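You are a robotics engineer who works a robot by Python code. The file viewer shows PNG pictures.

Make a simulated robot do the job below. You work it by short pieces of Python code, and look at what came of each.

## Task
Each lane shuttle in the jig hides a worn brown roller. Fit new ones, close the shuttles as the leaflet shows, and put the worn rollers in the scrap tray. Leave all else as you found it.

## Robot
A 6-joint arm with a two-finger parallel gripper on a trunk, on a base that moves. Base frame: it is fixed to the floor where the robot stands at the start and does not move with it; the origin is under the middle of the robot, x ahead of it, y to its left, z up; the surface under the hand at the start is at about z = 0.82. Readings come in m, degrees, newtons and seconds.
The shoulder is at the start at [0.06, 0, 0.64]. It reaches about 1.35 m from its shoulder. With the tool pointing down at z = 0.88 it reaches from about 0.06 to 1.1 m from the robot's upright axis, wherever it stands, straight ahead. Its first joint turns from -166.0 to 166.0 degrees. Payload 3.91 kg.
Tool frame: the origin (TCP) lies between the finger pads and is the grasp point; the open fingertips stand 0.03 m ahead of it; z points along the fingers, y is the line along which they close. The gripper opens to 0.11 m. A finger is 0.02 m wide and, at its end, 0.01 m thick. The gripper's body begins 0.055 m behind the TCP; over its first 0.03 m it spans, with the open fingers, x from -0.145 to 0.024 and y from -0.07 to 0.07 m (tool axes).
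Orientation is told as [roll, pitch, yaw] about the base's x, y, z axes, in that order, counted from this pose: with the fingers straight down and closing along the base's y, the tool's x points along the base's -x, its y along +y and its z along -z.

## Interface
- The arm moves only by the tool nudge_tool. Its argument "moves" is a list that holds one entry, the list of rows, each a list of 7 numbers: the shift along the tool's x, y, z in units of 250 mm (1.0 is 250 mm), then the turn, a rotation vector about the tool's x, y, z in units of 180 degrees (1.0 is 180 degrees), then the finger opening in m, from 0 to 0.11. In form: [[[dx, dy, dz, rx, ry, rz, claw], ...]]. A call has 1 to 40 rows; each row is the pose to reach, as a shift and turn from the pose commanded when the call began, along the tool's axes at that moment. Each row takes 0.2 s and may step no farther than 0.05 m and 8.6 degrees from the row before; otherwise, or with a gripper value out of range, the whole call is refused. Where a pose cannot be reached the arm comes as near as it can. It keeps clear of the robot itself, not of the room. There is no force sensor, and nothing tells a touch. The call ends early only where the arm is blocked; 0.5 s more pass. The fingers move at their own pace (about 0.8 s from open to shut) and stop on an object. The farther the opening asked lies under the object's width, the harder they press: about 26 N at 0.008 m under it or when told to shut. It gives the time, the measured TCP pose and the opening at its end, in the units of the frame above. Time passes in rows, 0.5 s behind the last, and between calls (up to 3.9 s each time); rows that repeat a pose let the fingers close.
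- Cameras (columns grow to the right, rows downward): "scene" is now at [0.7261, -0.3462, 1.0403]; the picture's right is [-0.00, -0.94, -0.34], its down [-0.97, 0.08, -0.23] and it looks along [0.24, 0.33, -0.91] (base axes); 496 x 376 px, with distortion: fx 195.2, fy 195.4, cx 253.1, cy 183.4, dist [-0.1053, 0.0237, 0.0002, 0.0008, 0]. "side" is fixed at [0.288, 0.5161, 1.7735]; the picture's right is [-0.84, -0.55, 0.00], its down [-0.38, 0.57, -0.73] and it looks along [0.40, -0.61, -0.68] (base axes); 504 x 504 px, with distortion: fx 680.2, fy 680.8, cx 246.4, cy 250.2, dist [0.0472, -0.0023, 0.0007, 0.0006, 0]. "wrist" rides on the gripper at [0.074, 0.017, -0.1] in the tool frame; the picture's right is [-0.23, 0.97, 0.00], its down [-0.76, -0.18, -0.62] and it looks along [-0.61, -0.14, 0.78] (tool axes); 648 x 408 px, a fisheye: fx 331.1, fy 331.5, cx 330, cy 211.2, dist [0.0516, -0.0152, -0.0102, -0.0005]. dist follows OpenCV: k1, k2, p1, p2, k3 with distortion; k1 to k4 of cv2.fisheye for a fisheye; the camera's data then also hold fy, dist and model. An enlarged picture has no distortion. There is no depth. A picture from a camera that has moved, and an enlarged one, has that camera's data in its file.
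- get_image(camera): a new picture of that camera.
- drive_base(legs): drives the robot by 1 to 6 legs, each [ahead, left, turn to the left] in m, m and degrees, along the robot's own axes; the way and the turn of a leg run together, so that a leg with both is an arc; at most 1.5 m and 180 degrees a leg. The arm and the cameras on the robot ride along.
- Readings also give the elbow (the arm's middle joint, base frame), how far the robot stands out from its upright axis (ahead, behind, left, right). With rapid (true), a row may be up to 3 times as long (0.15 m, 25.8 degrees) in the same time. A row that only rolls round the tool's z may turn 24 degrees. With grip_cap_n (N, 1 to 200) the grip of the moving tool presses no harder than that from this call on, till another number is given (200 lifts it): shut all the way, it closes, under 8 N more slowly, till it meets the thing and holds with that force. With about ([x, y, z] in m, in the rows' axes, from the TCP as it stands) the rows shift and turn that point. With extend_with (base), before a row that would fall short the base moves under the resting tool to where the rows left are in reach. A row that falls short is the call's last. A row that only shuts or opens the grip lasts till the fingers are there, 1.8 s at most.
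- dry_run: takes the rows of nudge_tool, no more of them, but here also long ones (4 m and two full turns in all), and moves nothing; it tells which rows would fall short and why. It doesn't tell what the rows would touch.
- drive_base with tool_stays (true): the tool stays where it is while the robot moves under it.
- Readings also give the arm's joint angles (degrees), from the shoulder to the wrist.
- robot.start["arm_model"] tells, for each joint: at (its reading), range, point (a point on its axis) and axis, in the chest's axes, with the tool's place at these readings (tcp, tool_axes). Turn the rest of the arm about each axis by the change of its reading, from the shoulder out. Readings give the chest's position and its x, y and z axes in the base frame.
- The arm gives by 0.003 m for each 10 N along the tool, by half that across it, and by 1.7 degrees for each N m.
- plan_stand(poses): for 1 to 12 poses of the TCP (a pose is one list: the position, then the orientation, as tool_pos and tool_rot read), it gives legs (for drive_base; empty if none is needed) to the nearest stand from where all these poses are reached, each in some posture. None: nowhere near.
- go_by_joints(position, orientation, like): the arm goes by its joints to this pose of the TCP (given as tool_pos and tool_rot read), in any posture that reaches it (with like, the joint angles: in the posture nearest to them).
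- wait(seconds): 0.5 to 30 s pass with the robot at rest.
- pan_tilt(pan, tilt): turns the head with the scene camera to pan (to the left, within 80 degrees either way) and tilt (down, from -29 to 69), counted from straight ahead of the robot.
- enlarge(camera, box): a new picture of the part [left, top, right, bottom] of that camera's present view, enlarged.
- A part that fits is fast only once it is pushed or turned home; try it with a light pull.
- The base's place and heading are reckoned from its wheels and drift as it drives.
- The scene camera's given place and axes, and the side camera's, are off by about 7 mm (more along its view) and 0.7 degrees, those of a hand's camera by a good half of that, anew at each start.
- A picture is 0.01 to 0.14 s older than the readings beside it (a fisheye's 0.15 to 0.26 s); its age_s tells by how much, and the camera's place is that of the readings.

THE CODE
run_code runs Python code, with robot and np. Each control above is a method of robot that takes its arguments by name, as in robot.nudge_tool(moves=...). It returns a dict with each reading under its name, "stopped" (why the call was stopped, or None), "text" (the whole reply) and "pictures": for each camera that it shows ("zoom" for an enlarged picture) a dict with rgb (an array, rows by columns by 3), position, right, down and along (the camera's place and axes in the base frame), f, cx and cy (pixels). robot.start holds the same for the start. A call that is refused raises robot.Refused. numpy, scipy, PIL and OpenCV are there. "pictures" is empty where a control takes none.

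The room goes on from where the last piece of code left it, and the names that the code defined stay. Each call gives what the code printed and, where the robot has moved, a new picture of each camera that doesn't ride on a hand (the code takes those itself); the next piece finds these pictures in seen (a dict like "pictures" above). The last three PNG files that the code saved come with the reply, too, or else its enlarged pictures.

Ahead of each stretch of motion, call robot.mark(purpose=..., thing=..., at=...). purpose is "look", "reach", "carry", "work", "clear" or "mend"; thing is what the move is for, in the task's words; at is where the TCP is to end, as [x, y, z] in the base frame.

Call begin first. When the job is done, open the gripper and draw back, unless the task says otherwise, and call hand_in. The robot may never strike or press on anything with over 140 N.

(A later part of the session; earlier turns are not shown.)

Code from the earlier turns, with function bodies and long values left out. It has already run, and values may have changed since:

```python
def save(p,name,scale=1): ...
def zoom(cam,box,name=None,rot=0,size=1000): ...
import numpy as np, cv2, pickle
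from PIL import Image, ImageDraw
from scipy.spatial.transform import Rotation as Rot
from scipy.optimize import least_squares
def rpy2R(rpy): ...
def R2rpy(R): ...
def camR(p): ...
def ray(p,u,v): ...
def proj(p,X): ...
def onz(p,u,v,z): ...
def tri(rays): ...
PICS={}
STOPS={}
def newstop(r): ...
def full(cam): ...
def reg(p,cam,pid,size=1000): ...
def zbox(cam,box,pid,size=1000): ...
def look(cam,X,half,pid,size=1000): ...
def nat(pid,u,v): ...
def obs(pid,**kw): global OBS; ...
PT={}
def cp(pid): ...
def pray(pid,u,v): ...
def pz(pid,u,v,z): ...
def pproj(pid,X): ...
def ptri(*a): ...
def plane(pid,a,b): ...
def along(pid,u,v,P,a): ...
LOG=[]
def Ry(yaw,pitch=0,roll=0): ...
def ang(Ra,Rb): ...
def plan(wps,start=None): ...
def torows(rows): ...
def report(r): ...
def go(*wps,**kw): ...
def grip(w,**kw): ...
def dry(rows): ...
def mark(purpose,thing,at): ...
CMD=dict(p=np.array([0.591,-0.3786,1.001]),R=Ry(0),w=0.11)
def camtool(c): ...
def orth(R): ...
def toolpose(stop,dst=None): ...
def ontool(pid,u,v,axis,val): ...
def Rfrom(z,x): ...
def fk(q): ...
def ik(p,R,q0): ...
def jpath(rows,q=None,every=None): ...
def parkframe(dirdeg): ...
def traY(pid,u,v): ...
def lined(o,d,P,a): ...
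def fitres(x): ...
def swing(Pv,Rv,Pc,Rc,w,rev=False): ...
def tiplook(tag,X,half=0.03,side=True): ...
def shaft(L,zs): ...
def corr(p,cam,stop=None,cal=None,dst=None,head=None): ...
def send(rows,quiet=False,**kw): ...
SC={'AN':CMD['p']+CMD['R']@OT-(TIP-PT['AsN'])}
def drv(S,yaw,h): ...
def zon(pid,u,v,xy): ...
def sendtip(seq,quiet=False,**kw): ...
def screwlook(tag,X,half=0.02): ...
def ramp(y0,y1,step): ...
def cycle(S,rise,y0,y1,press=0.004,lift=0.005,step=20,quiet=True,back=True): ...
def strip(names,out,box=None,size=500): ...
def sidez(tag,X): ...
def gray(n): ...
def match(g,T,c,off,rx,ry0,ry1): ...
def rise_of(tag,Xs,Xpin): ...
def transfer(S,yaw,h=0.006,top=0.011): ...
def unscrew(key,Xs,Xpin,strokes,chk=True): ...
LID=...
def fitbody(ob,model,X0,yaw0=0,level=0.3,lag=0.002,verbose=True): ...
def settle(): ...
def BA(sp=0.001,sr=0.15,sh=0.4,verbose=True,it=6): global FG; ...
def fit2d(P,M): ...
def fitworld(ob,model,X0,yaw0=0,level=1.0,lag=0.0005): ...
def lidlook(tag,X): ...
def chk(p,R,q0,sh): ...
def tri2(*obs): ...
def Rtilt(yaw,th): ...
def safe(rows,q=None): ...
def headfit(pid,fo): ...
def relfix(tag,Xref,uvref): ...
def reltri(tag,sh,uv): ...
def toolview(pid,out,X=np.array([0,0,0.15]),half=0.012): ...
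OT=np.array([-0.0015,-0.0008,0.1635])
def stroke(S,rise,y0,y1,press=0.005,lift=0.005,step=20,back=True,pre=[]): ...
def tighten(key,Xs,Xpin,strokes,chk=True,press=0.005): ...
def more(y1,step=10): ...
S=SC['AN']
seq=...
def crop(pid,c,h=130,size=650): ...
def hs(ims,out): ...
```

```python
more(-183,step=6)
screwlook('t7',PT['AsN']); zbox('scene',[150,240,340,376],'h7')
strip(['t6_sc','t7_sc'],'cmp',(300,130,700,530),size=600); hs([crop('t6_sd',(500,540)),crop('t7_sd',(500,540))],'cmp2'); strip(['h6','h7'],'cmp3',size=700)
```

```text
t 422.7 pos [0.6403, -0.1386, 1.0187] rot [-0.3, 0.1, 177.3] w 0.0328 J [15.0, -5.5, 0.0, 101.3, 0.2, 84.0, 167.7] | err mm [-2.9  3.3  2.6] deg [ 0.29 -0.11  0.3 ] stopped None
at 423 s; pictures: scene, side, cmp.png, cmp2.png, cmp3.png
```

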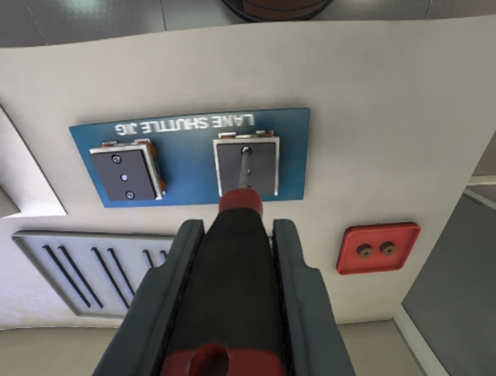

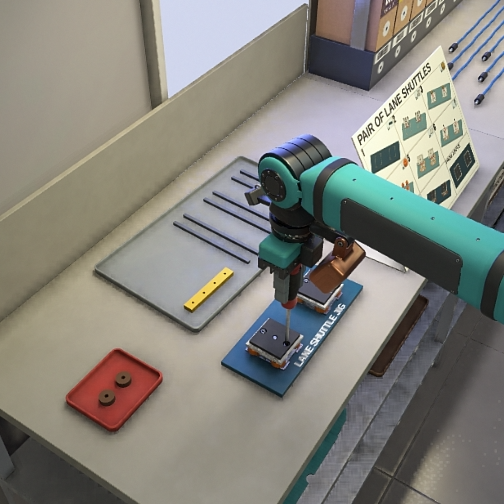

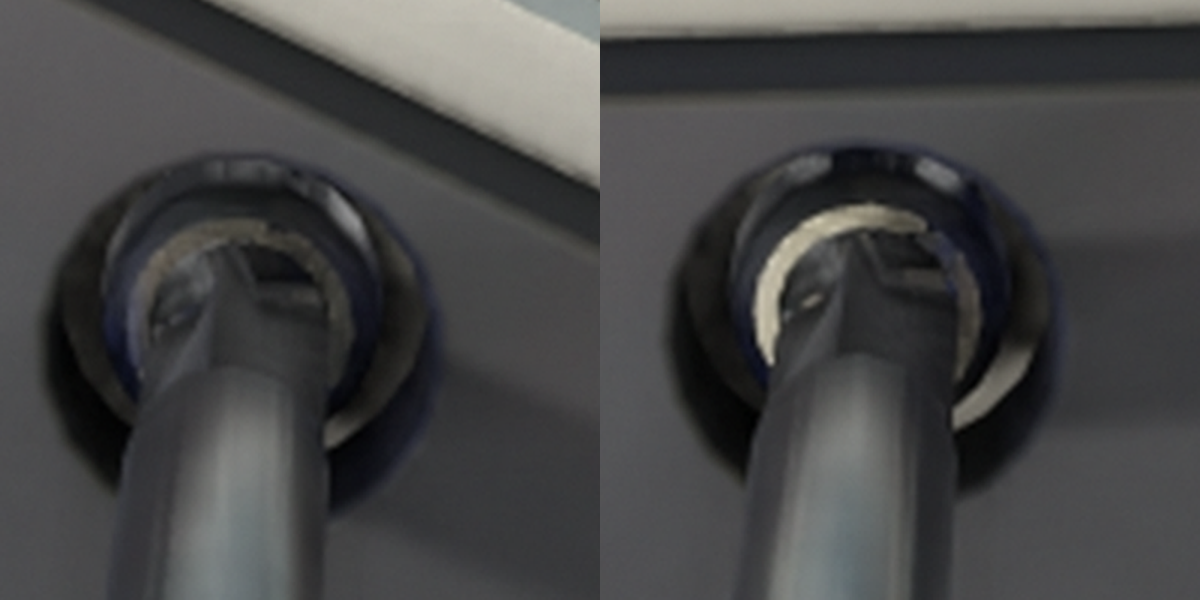

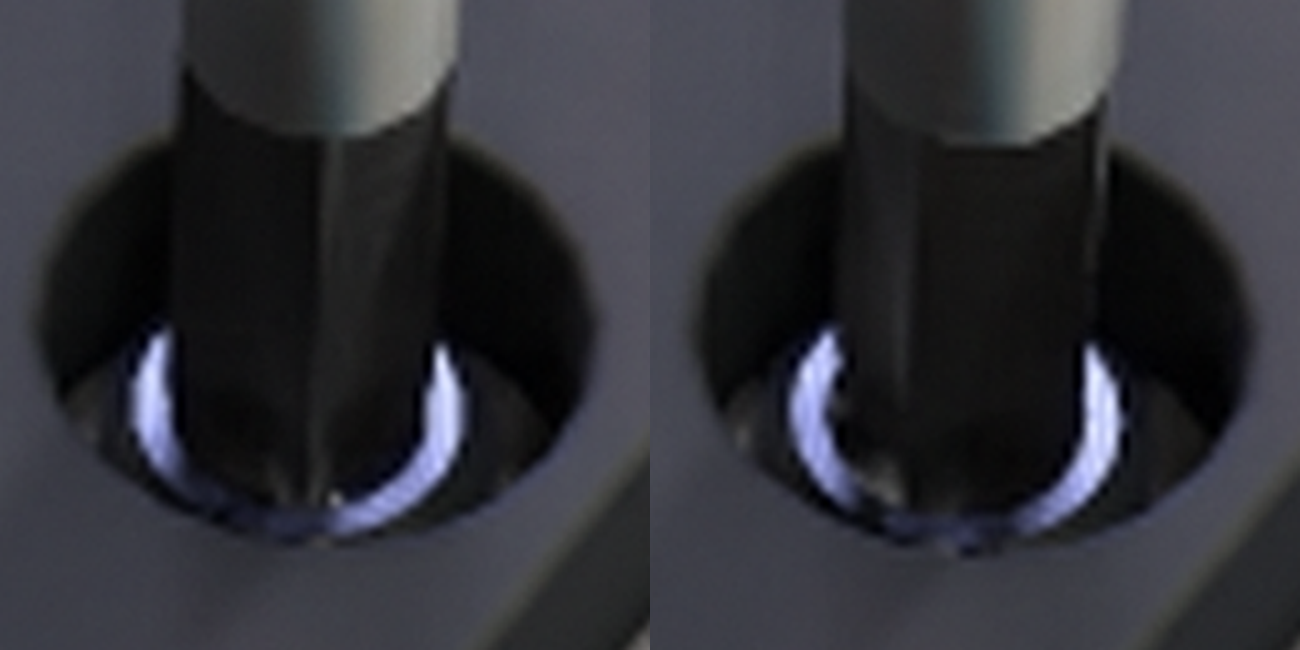

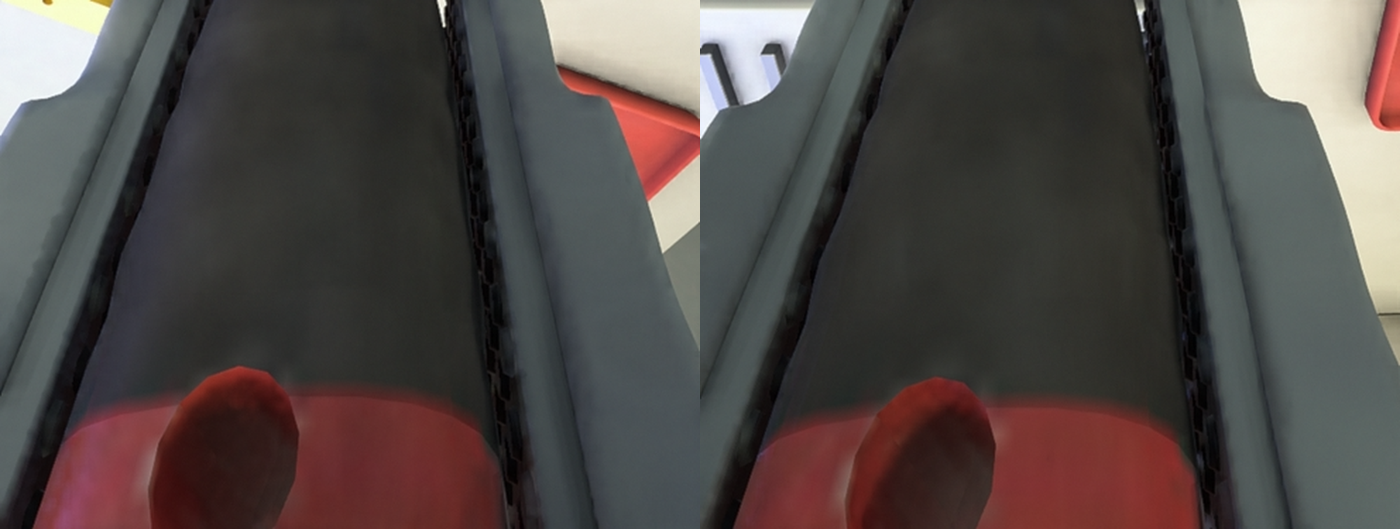

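```python
from scipy.ndimage import map_coordinates, gaussian_filter
def radial(g,c,a,b,angs,r0,r1,mode):
    pts=[]
    for th in np.radians(angs):
        s=np.linspace(r0,r1,81); x=c[0]+a*s*np.cos(th); y=c[1]+b*s*np.sin(th); v=map_coordinates(g,[y,x],order=1)
        if mode=='edge_up': w=np.clip(np.gradient(v),0,None)**2
        elif mode=='edge_dn': w=np.clip(-np.gradient(v),0,None)**2
        else: w=np.clip(v-0.5*(v.max()+v.min()),0,None)
        k=np.argmax(w); m=np.abs(np.arange(81)-k)<(14 if mode!='ridge' else 40); w=w*m
        ss=(w@s)/w.sum(); pts.append((c[0]+a*ss*np.cos(th),c[1]+b*ss*np.sin(th)))
    return np.array(pts)
def ellc(pts,c,a,b,scale=True):
    def f(x): return (np.hypot((pts[:,0]-x[0])/a,(pts[:,1]-x[1])/b)-x[2])*a if scale else (np.hypot((pts[:,0]-x[0])/a,(pts[:,1]-x[1])/b)-1)*a
    s=least_squares(f,[c[0],c[1],1.0],loss='soft_l1',f_scale=0.7); return s.x,np.sqrt(np.mean(s.fun**2))
def depth(pid,ch,cr,free=False,K=1.0):
    g=gaussian_filter(np.array(Image.open(pid+'.png').convert('RGB')).astype(float)[...,2],1.0)
    for it in range(2):
        P=radial(g,ch,110*K,83*K,np.r_[np.arange(-50,40,4),np.arange(140,230,4)],0.88,1.12,'edge_up'); h,e1=ellc(P,ch,110*K,83*K); ch=h[:2]
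        P=radial(g,cr,58*K,44*K,np.r_[np.arange(-20,50,3),np.arange(135,200,3)],0.75,1.25,'ridge'); r,e2=ellc(P,cr,58*K,44*K); cr=r[:2]
    print(pid,'hole',np.round(h,2),round(e1,2),'ring',np.round(r,2),round(e2,2),'diff',np.round(r[:2]-h[:2],2)); return r[:2]-h[:2]
for k,ch,cr in (('e2_sd',(502,537),(499,571)),('e3_sd',(501,538),(498,573)),('e4_sd',(502,542),(499,577)),('e5_sd',(492,542),(489,574)),('e6_sd',(492,542),(489,573)),('t2_sd',(500,534),(494,540)),('q1',(498,539),(491,560)),('q2',(498,539),(491,565)),('q0',(498,539),(490,571)),('t3_sd',(497,542),(489,577)),('t4_sd',(498,542),(490,578)),('t5_sd',(496,539),(488,573)),('t6_sd',(497,540),(490,575)),('t7_sd',(499,542),(492,578))):
    depth(k,ch,cr)
```

```text
e2_sd hole [500.31 533.06   1.01] 3.68 ring [498.11 572.09   1.01] 0.92 diff [-2.2  39.03]
e3_sd hole [500.69 535.7    1.01] 3.51 ring [497.89 574.1    1.01] 0.73 diff [-2.8 38.4]
e4_sd hole [501.21 537.88   1.01] 3.38 ring [498.68 577.16   1.01] 0.61 diff [-2.53 39.28]
e5_sd hole [491.42 538.33   1.02] 2.86 ring [489.26 571.94   1.01] 0.79 diff [-2.16 33.61]
e6_sd hole [491.67 538.54   1.01] 2.49 ring [489.34 571.42   1.01] 0.73 diff [-2.33 32.89]
t2_sd hole [500.26 533.1    1.01] 3.07 ring [494.01 538.15   1.01] 0.74 diff [-6.25  5.06]
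q1 hole [498.45 540.02   1.01] 2.06 ring [491.13 557.79   1.01] 0.76 diff [-7.32 17.77]
q2 hole [498.62 538.67   1.01] 1.83 ring [490.99 563.99   1.01] 0.75 diff [-7.63 25.32]
q0 hole [498.5  537.65   1.01] 2.57 ring [490.42 569.87   1.01] 0.75 diff [-8.07 32.22]
t3_sd hole [496.78 540.64   1.02] 2.28 ring [489.03 575.58   1.01] 0.78 diff [-7.75 34.94]
t4_sd hole [497.19 540.73   1.02] 2.32 ring [489.89 576.6    1.02] 0.76 diff [-7.3  35.87]
t5_sd hole [495.58 536.73   1.02] 2.85 ring [488.01 572.26   1.01] 0.66 diff [-7.57 35.52]
t6_sd hole [496.05 538.69   1.02] 2.42 ring [488.85 574.85   1.02] 1.05 diff [-7.2  36.16]
t7_sd hole [499.41 542.47   1.02] 2.26 ring [492.33 577.4    1.02] 0.78 diff [-7.08 34.93]
at 423 s; pictures: none, as the robot has not moved
```

```python
def gimg(pid): return gaussian_filter(np.array(Image.open(pid+'.png').convert('RGB')).astype(np.float32)[...,2],1.5)
def holereg(ref,pid,ch,K=1.0):
    """shift of the pad hole's rim between two side pictures (driver masked)"""
    a=gimg(ref); b=gimg(pid); ys,xs=np.mgrid[0:a.shape[0],0:a.shape[1]]
    rr=np.hypot((xs-ch[0])/(110*K),(ys-ch[1])/(85*K)); m=(rr>0.86)&(rr<1.2)&(np.abs(xs-ch[0])>72*K)
    X=xs[m]; Y=ys[m]; v=a[m]
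    def f(x): return map_coordinates(b,[Y+x[1],X+x[0]],order=1)*x[2]+x[3]-v
    s=least_squares(f,[0,0,1,0],loss='soft_l1',f_scale=4,diff_step=None,x_scale=[1,1,0.01,1]); return s.x[:2]
def ringc(pid,cr,K=1.0):
    g=gaussian_filter(np.array(Image.open(pid+'.png').convert('RGB')).astype(float)[...,2],1.0)
    for it in range(3):
        P=radial(g,cr,58*K,44*K,np.r_[np.arange(-20,50,3),np.arange(135,200,3)],0.75,1.25,'ridge'); r,e2=ellc(P,cr,58*K,44*K); cr=r[:2]
    return cr
for k,cr in (('e2_sd',(499,571)),('e3_sd',(498,573)),('e4_sd',(499,577)),('e5_sd',(489,574)),('e6_sd',(489,573)),('t2_sd',(494,540)),('q1',(491,560)),('q2',(491,565)),('q0',(490,571)),('t3_sd',(489,577)),('t4_sd',(490,578)),('t5_sd',(488,573)),('t6_sd',(490,575)),('t7_sd',(492,578))):
    s=holereg('t4_sd',k,(498,542)); print(k,np.round(s,2),np.round(ringc(k,cr)-s-[498,542],2))
```

```text
e2_sd [ 3.04 -7.11] [-2.93 37.23]
e3_sd [ 2.8  -5.38] [-2.91 37.5 ]
e4_sd [ 3.73 -2.21] [-3.05 37.38]
e5_sd [-6.07 -2.61] [-2.68 32.52]
e6_sd [-6.26 -2.53] [-2.41 31.95]
t2_sd [ 1.93 -7.8 ] [-5.93  3.95]
q1 [ 0.46 -1.66] [-7.34 17.44]
q2 [ 0.77 -2.5 ] [-7.78 24.49]
q0 [ 0.45 -3.81] [-8.03 31.68]
t3_sd [-0.6  -0.49] [-8.37 34.04]
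t4_sd [0. 0.] [-8.11 34.55]
t5_sd [-1.96 -4.35] [-8.02 34.6 ]
t6_sd [-1.32 -2.37] [-7.83 35.23]
t7_sd [1.63 0.58] [-7.3  34.79]
at 423 s; pictures: none, as the robot has not moved
```

```python
def transfer2(S,yaw,h=0.008,top=0.012):
    tip=CMD['p']+CMD['R']@OT; y0=CMD['yaw']; seq=[]
    if tip[2]<S[2]+0.002: seq+=[(np.r_[tip[:2],S[2]+0.001],y0),(np.r_[tip[:2],S[2]+0.007],y0)]
    ys=ramp(y0,yaw,22); n=len(ys)
    for i,y in enumerate(ys):
        s=(i+1)/n; f=np.clip((s-0.1)/0.72,0,1); f=f*f*(3-2*f)
        X=tip+(S-tip)*f; X[2]=S[2]+(top if s<0.86 else h+(top-h)*(1-s)/0.14); seq.append((X,y))
    seq.append((S+[0,0,h],yaw))
    return sendtip(seq,rapid=True)
SC['AF']=SC['AN']+[0.048,-0.0004,0]
mark('carry','screwdriver, to the far screw of the left shuttle',drv(SC['AF'],100,0.008)[0])
transfer2(SC['AF'],100)
look('scene',PT['Apin'],0.04,'u1_sc'); look('wrist',PT['Apin'],0.04,'u1_wr'); look('side',PT['Apin'],0.04,'u1_sd'); sidez('u1N',PT['AsN']); sidez('u1F',PT['AsF'])
s=holereg('t4_sd','u1N',(498,542)); print(s,ringc('u1N',(491,577))-s-[498,542])
hs([Image.open('u1_sc.png'),Image.open('u1_wr.png')],'cmp'); hs([Image.open('u1N.png'),Image.open('u1F.png')],'cmp2'); Image.open('u1_sd.png').save('cmp3.png')
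```

```text
t 426.7 pos [0.6871, -0.1407, 1.03] rot [-0.1, -0.3, 99.7] w 0.0328 J [14.0, -1.3, 0.0, 95.8, 0.3, 85.3, -113.8] | err mm [-2.1  2.4  0.4] deg [ 0.31 -0.05 -0.3 ] stopped None
[-24.9821   8.5444] [27.3038  9.1063]
at 427 s; pictures: scene, side, cmp.png, cmp2.png, cmp3.png
```

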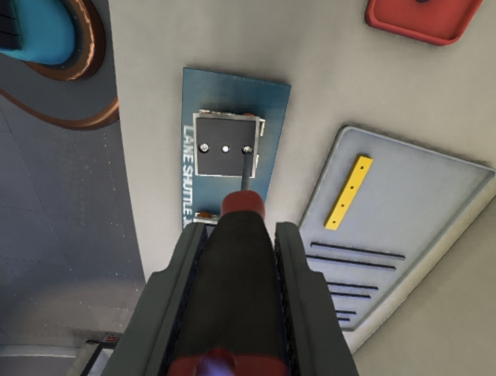

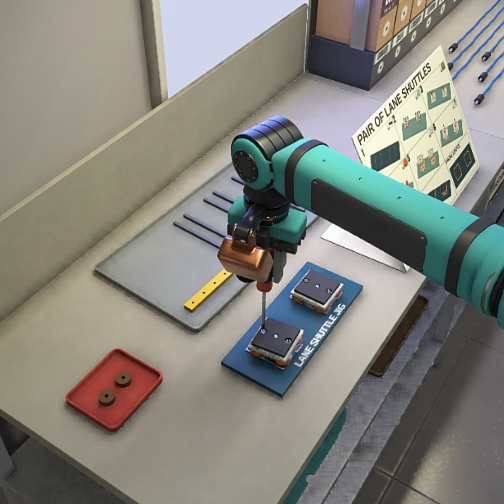

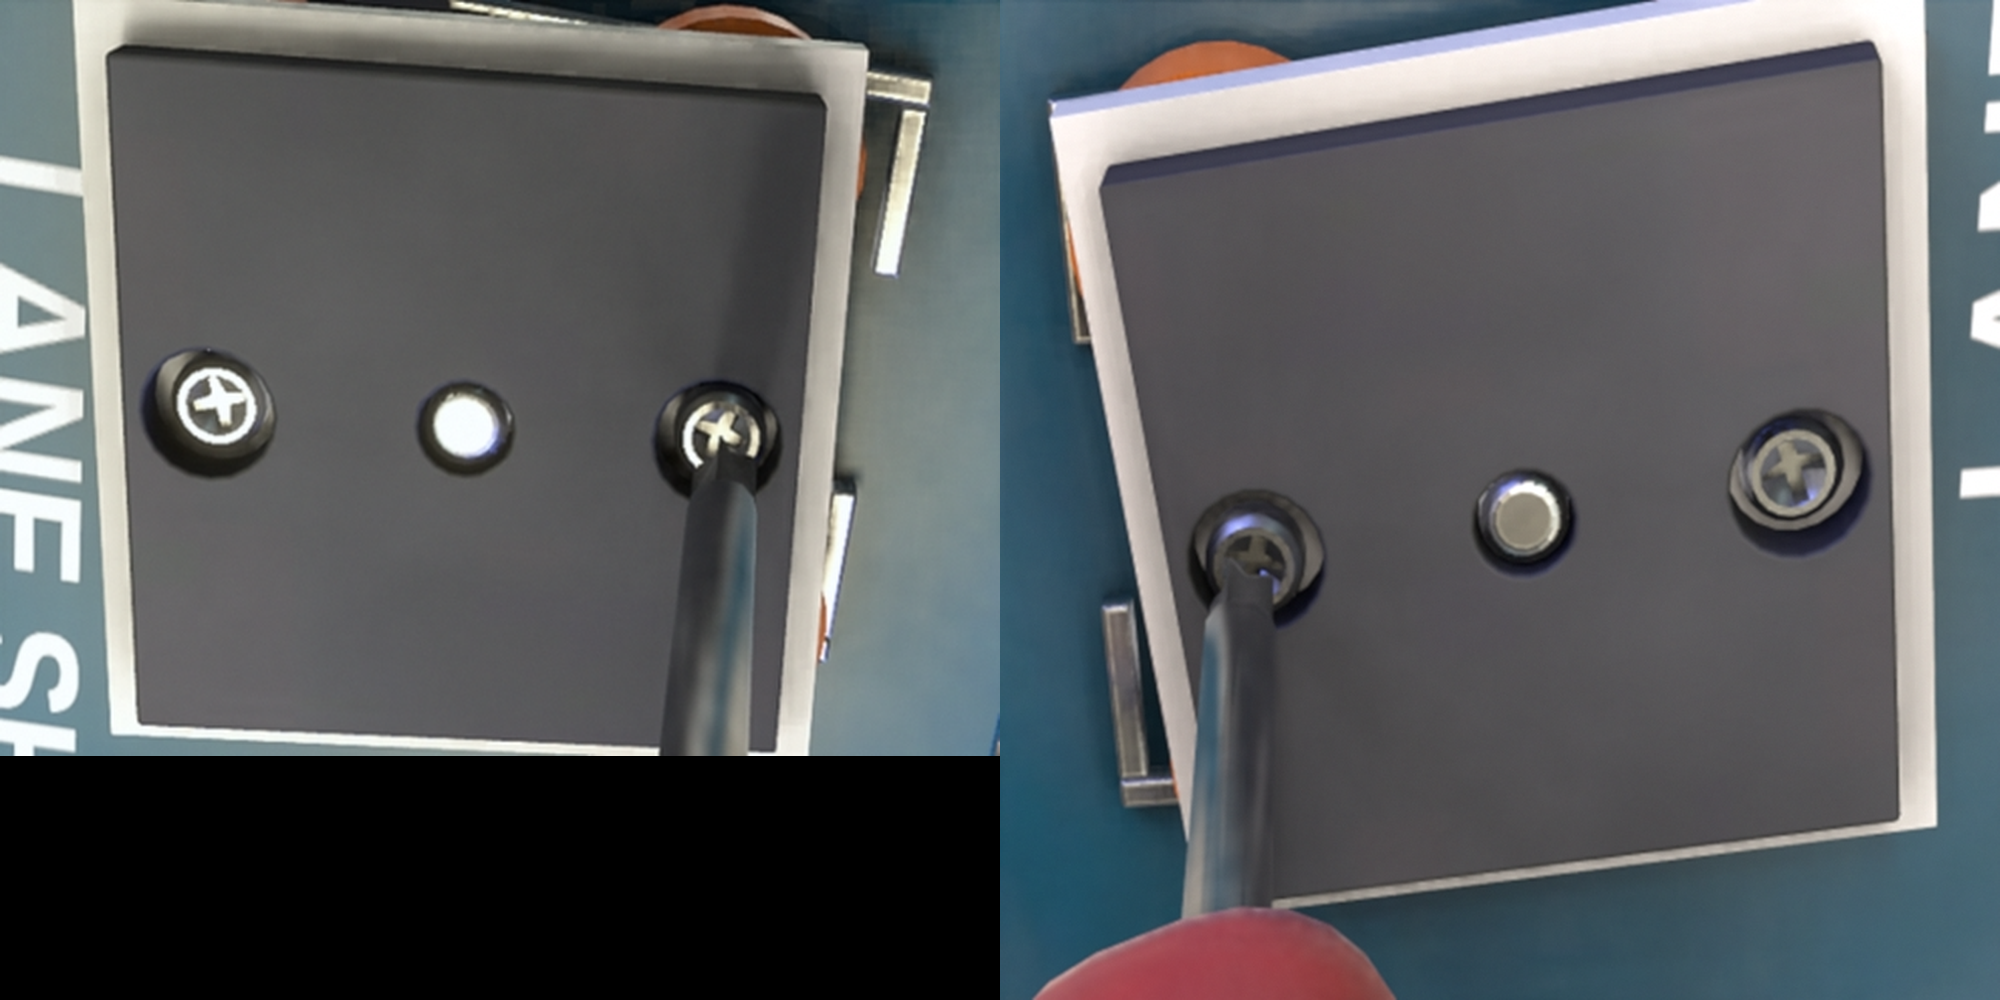

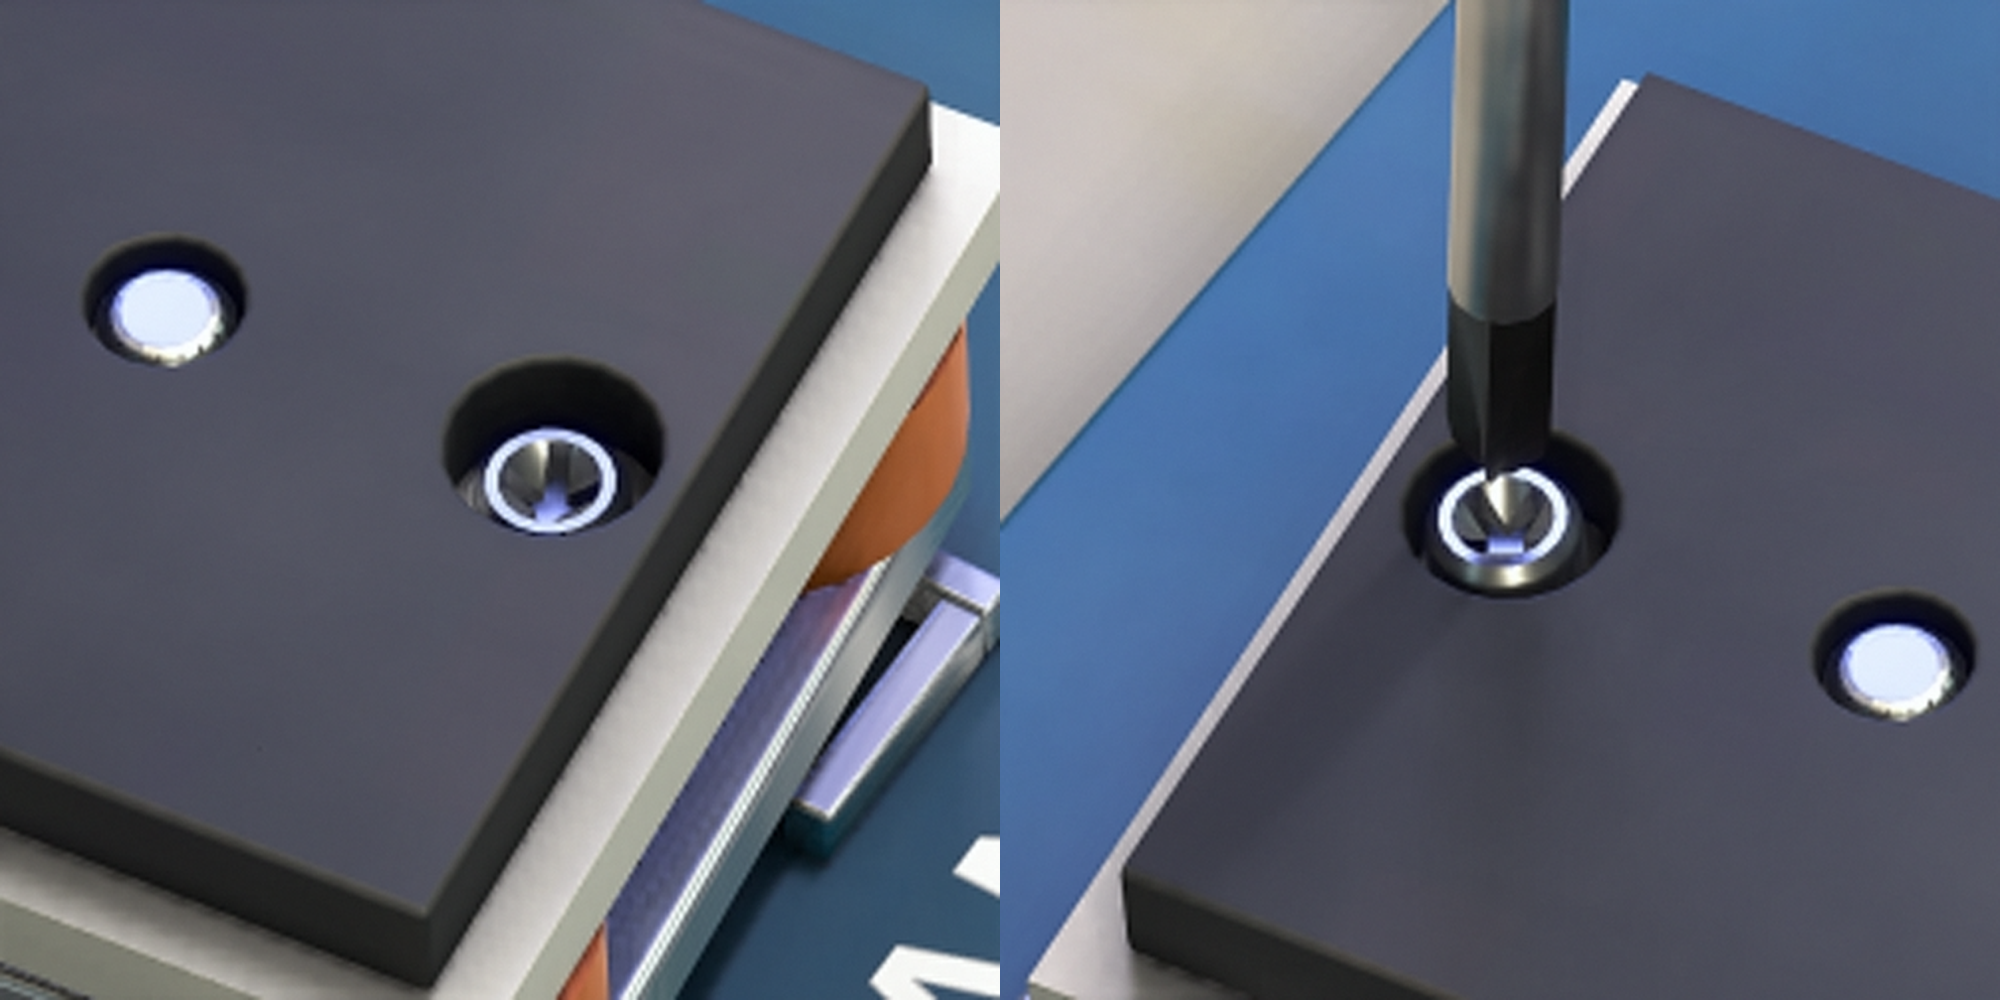

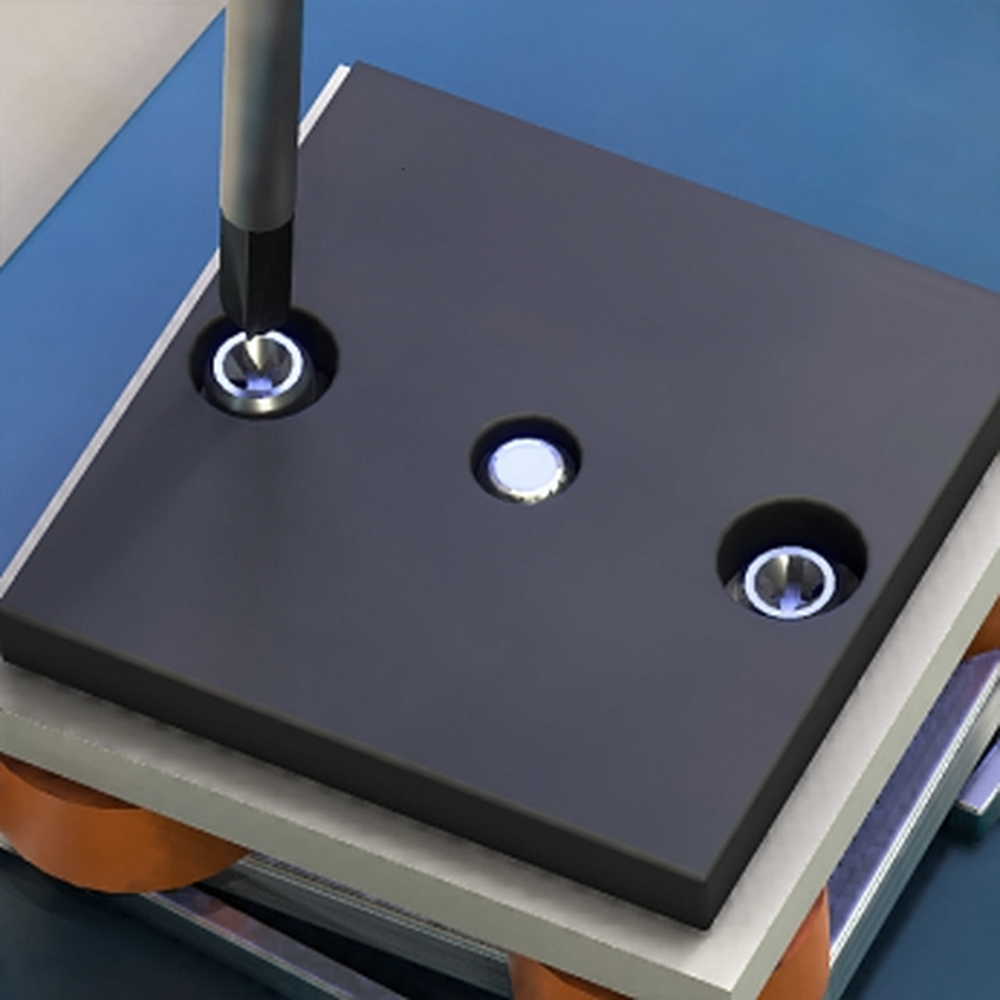

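```python
lidlook('u2',np.array([0.664,-0.14,0.85]))
```

```text
at 427 s; pictures: u2_sd.png, u2_sc.png, u2_wr.png
```

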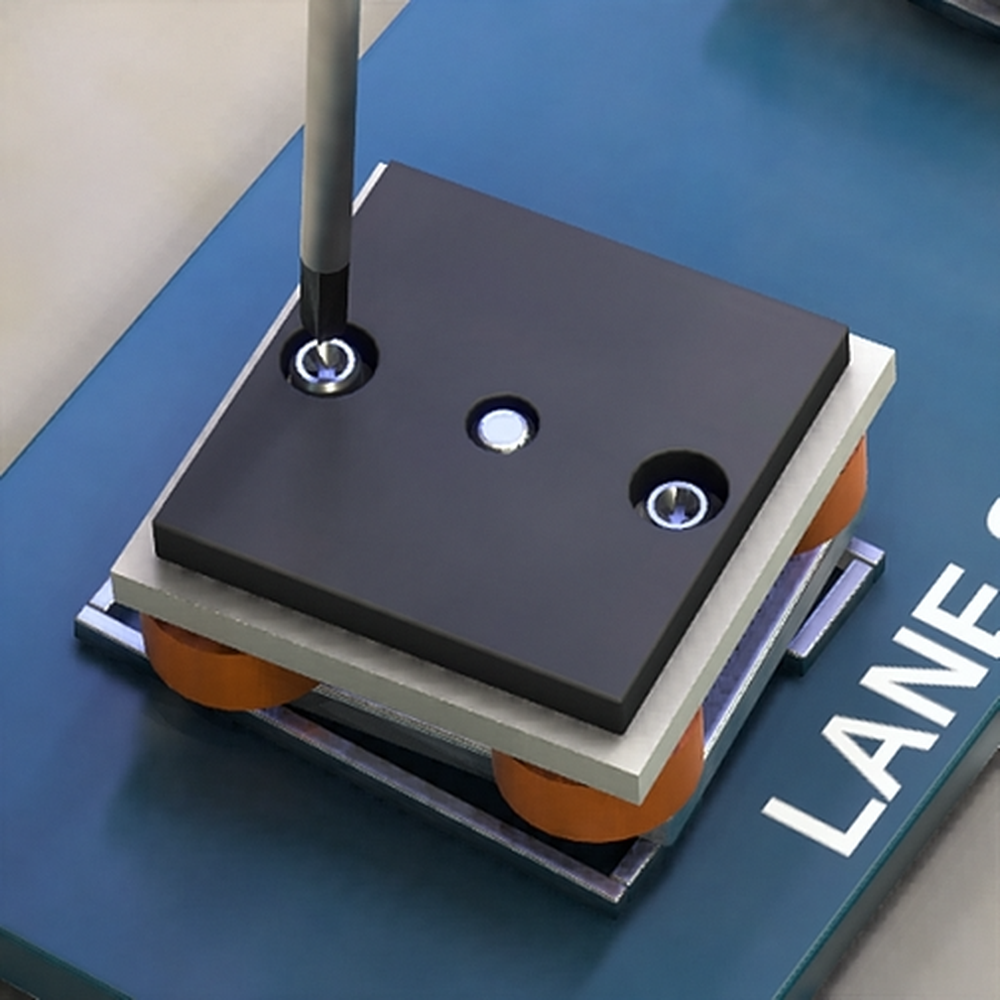

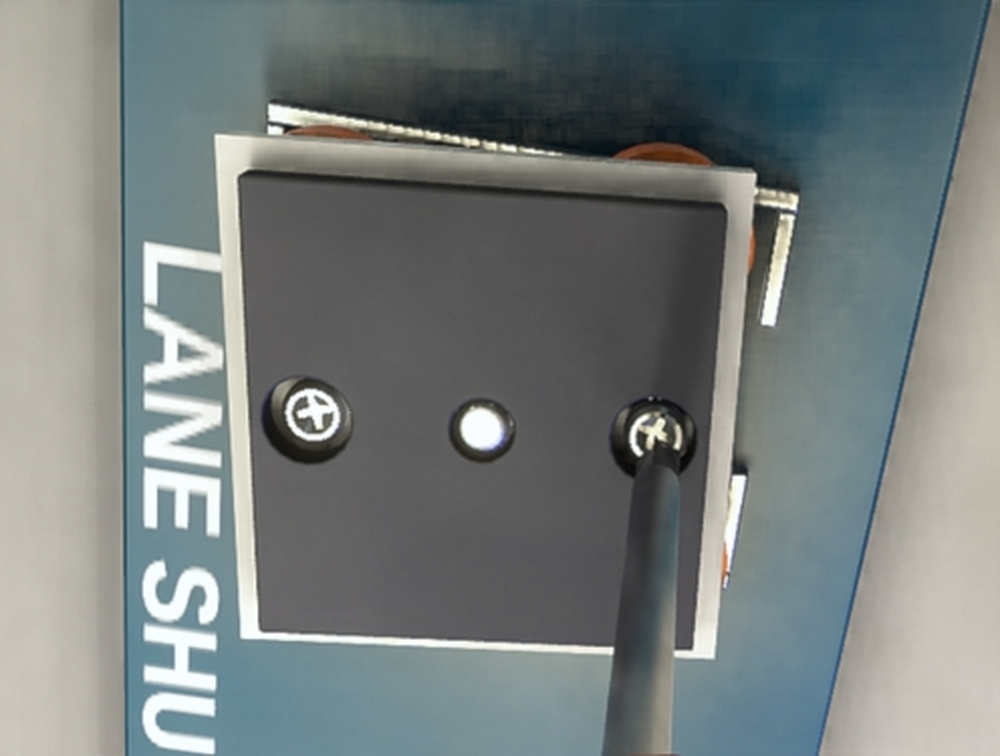

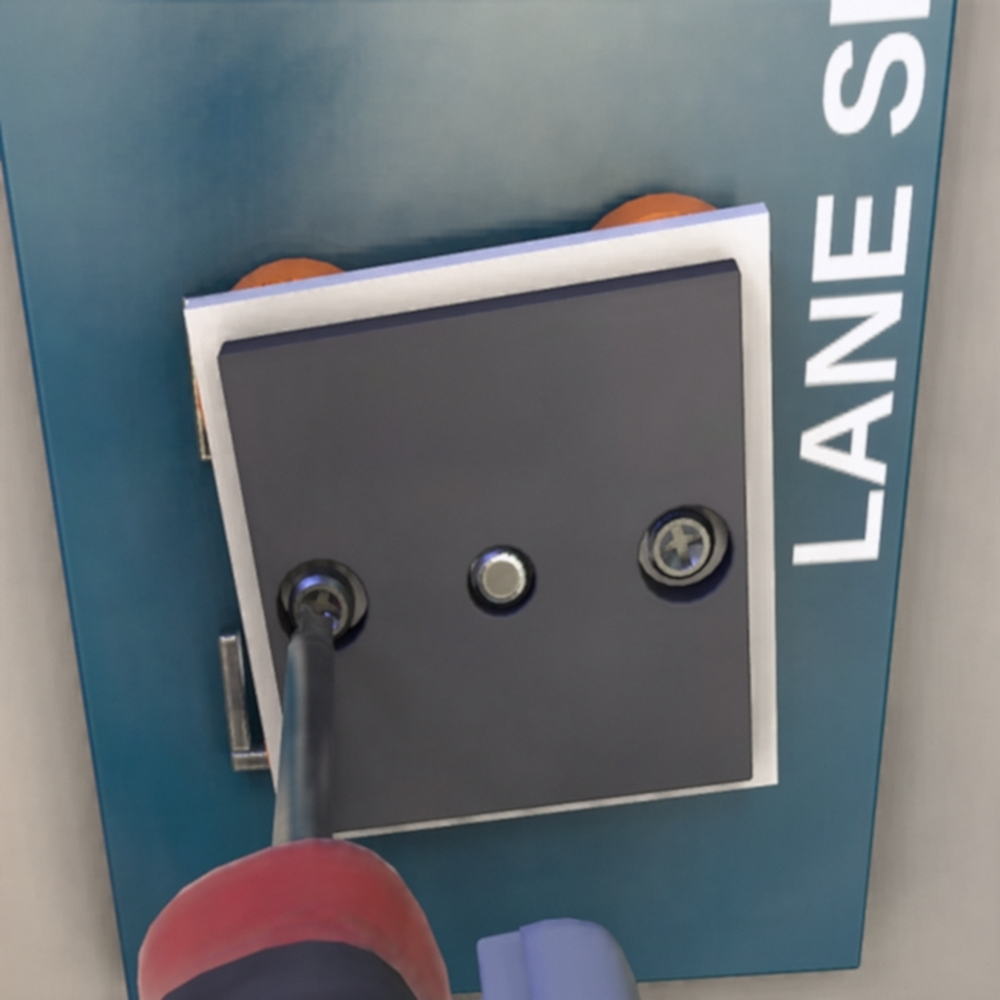

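```python
ob={'u2_sd':{'plFL':(110,572),'plNL':(639,774),'plNR':(896,350),'pdFL':(154,522),'pdNL':(624,702),'pdNR':(848,327),'pdFR':(393,161),'pin':(503,429)},
'u2_sc':{'plNL':(216,137),'plFL':(756,176),'plNR':(241,638),'plFR':(714,659),'pdNL':(237,178),'pdFL':(727,212),'pdNR':(260,631),'pin':(483,428),'Af_NL':(268,105),'Af_FL':(799,196)},
'u2_wr':{'plFR':(183,310),'plNR':(769,212),'plNL':(777,784),'pdFR':(218,357),'pdNR':(739,272),'pdNL':(753,778),'pin':(502,579),'Af_FL':(234,770)}}
Xl,yl,tl=fitworld(ob,LID,[0.664,-0.14,0.856],level=10,lag=0.001)
fc=np.mean([PT['Af_'+k] for k in ('FL','FR','NL','NR')],0); print('fence centre',fc,'lid-fence',np.round((Xl-fc)*1000,2))
Rb=Rot.from_rotvec(np.radians([tl[0],tl[1],0])).as_matrix()@Rot.from_rotvec([0,0,np.radians(yl)]).as_matrix()
for n,c in {'FL':(1,1),'FR':(1,-1),'NL':(-1,1),'NR':(-1,-1)}.items():
    X=Xl+Rb@np.array([0.036*c[0],0.029*c[1],-0.0245]); print(n,np.round((X-fc)*1000,1),round(X[2],4))
for n in ('F','N'): print(n,Xl+Rb@np.array([0.024 if n=='F' else -0.024,0,0.004]))
print({k:np.round((PT['Af_'+k]-fc)*1000,1) for k in ('FL','FR','NL','NR')})
zbox('side',[262,330,312,380],'u3')
```

```text
body [ 0.6637 -0.1409  0.8574] tilt [-2.91  2.67] yaw 5.07 rms 0.9 tool-cmd [ 0.25  2.54 -0.33]
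fence centre [ 0.6651 -0.139   0.834 ] lid-fence [-1.37 -1.87 23.4 ]
FL [30.7 28.9 -4.2] 0.8298
FR [ 35.9 -28.8  -1.5] 0.8324
NL [-40.9  22.6  -0.6] 0.8334
NR [-35.7 -35.1   2.1] 0.8361
F [ 0.6878 -0.1386  0.8601]
N [ 0.64   -0.1428  0.8626]
{'FL': array([39.4, 32.4,  0. ]), 'FR': array([ 39.4, -32.7,  -0. ]), 'NL': array([-39.4,  32.5,   0.1]), 'NR': array([-39.4, -32.1,  -0.1])}
at 427 s; pictures: u3.png
```

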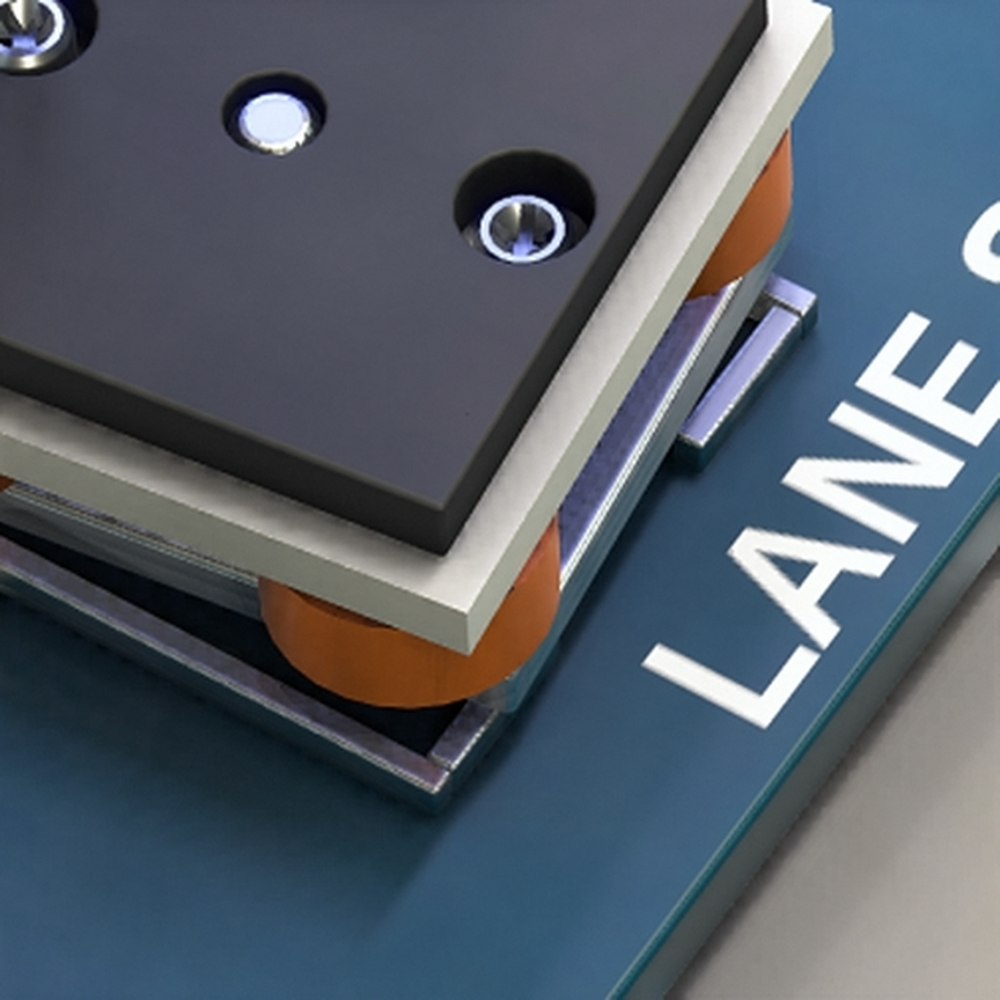

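```python
XN_=tri2(('u2_sd',678,505),('u2_sc',313,413),('u2_wr',683,546)); print(XN_)
dC=SC['AN']-np.array([0.6415,-0.139,0.8583]); N_=XN_+dC; print(N_,dC)
tip=CMD['p']+CMD['R']@OT
mark('mend','left shuttle, back into its pocket in the jig',drv(SC['AN'],98,0.001)[0])
seq=[(np.r_[tip[0]-0.003,tip[1],0.873],100),(np.r_[tip[0]-0.018,tip[1]-0.001,0.877],101),(np.r_[N_[0]+0.012,N_[1]+0.0005,0.877],102),(np.r_[N_[0]+0.002,N_[1],0.873],103),(N_+[0,0,0.005],103),(N_+[0,0,0.001],103),(N_+[0,0,-0.002],103),(N_+[0,0,-0.0037],103)]
for f in (0.12,0.3,0.5,0.7,0.88,1.0): seq.append((N_+[0.0028*f,0.0056*f,-0.0037],103-5*f))
sendtip(seq)
lidlook('u4',np.array([0.664,-0.14,0.85]))
```

```text
[ 0.6402 -0.1427  0.8622]
[ 0.6405 -0.1447  0.862 ] [ 0.0003 -0.002  -0.0002]
t 429.8 pos [0.6418, -0.1391, 1.0232] rot [-0.1, -0.2, 98.0] w 0.0328 J [14.8, -5.5, 0.0, 100.8, 0.1, 84.6, -113.0] | err mm [-0.9  1.6  1.4] deg [ 0.21 -0.07 -0.  ] stopped None
at 430 s; pictures: scene, side, u4_sd.png, u4_sc.png, u4_wr.png
```

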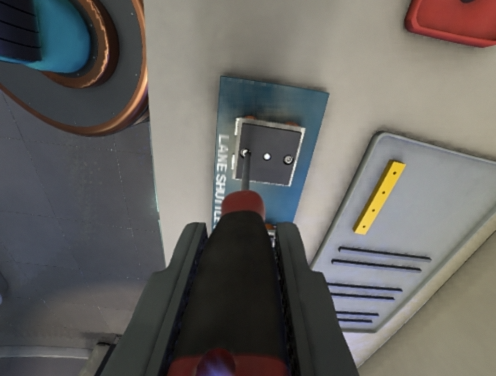

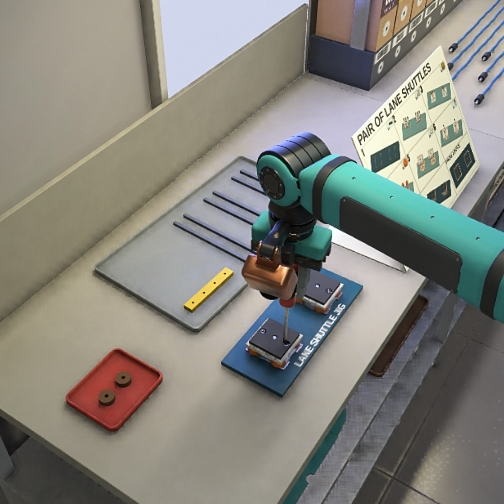

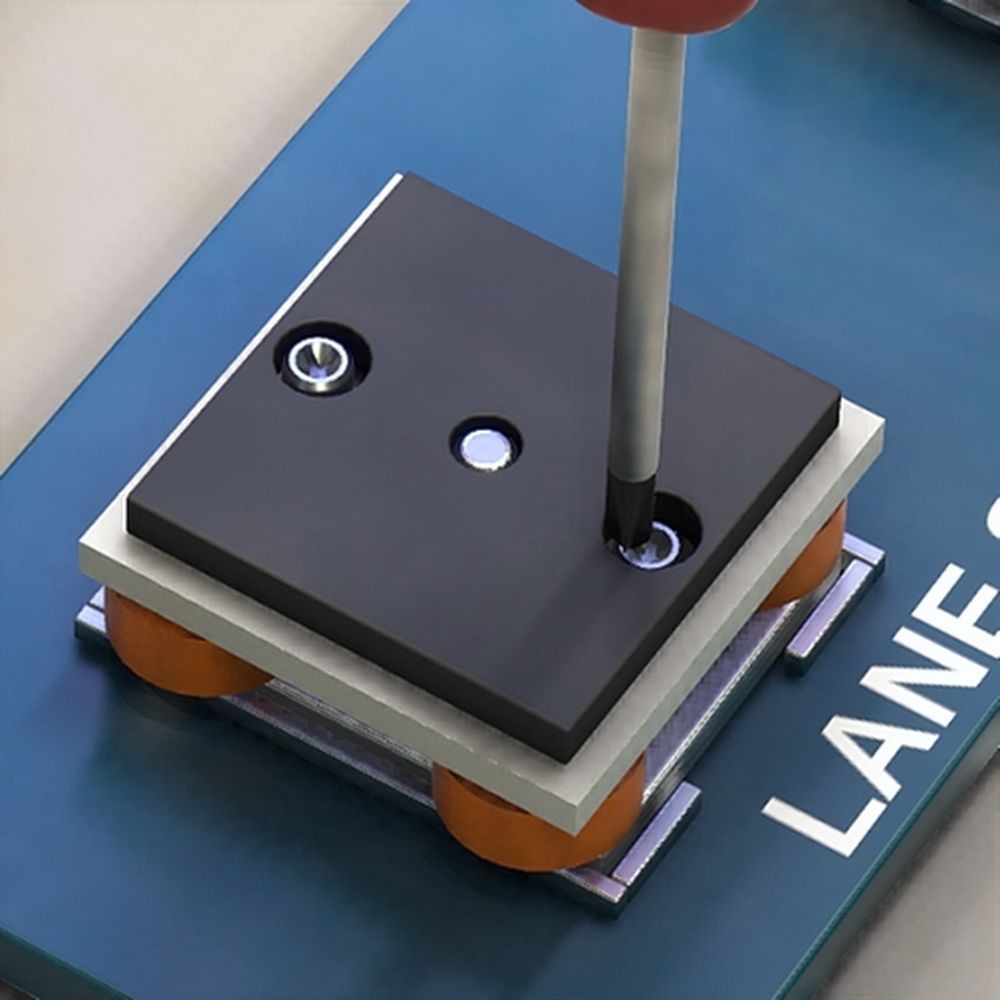

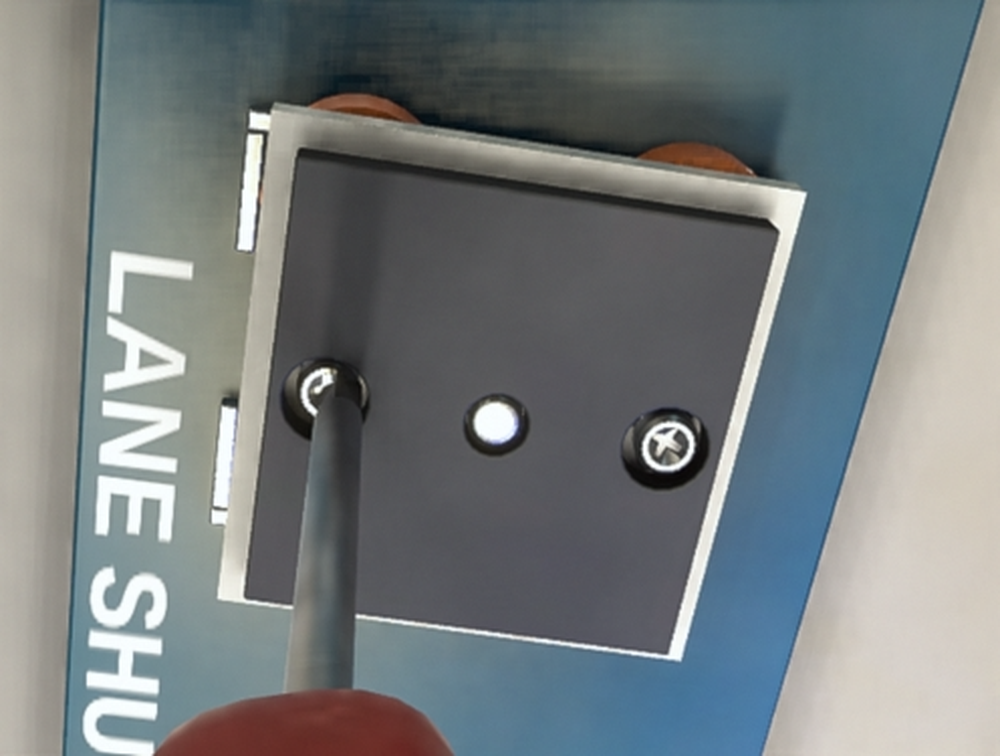

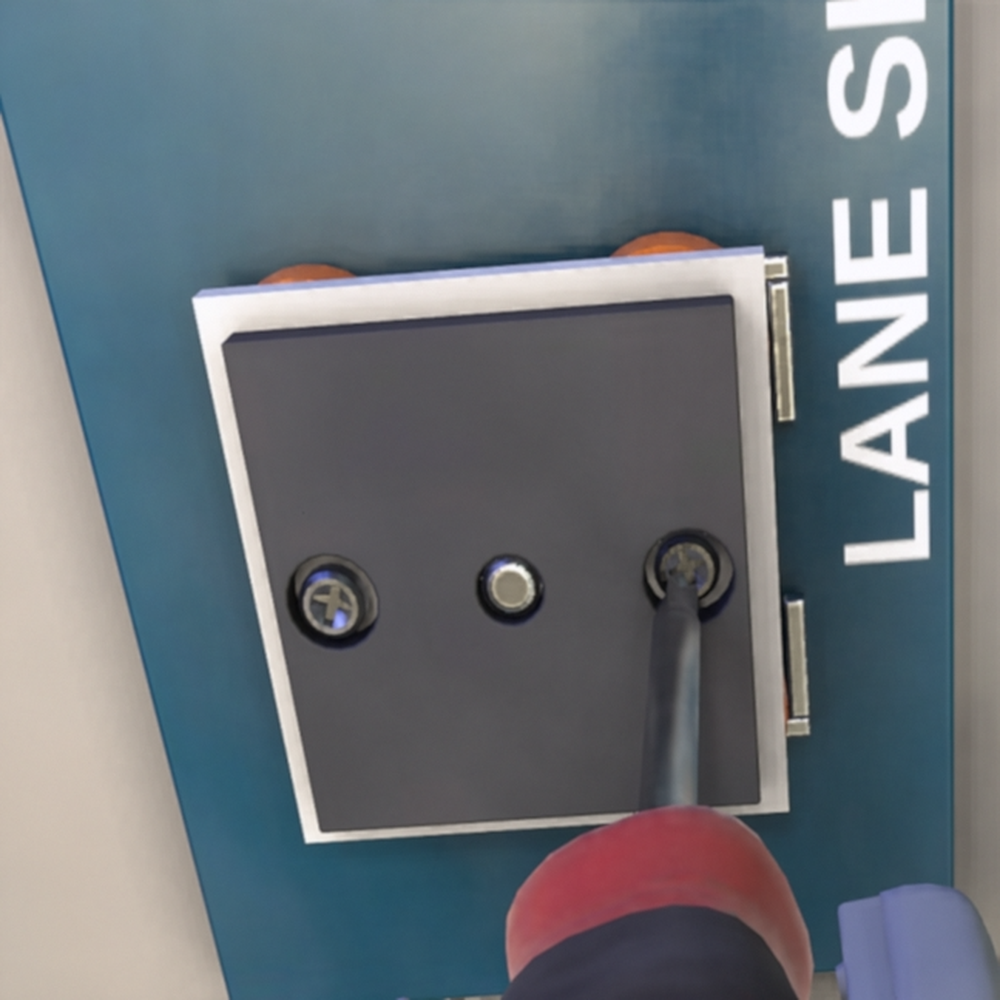

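```python
screwlook('u5',PT['AsN'])
s=holereg('t4_sd','u5_sd',(498,542)); print(s)
```

```text
[0. 0.]
at 430 s; pictures: u5_sd.png, u5_wr.png, u5_sc.png
```

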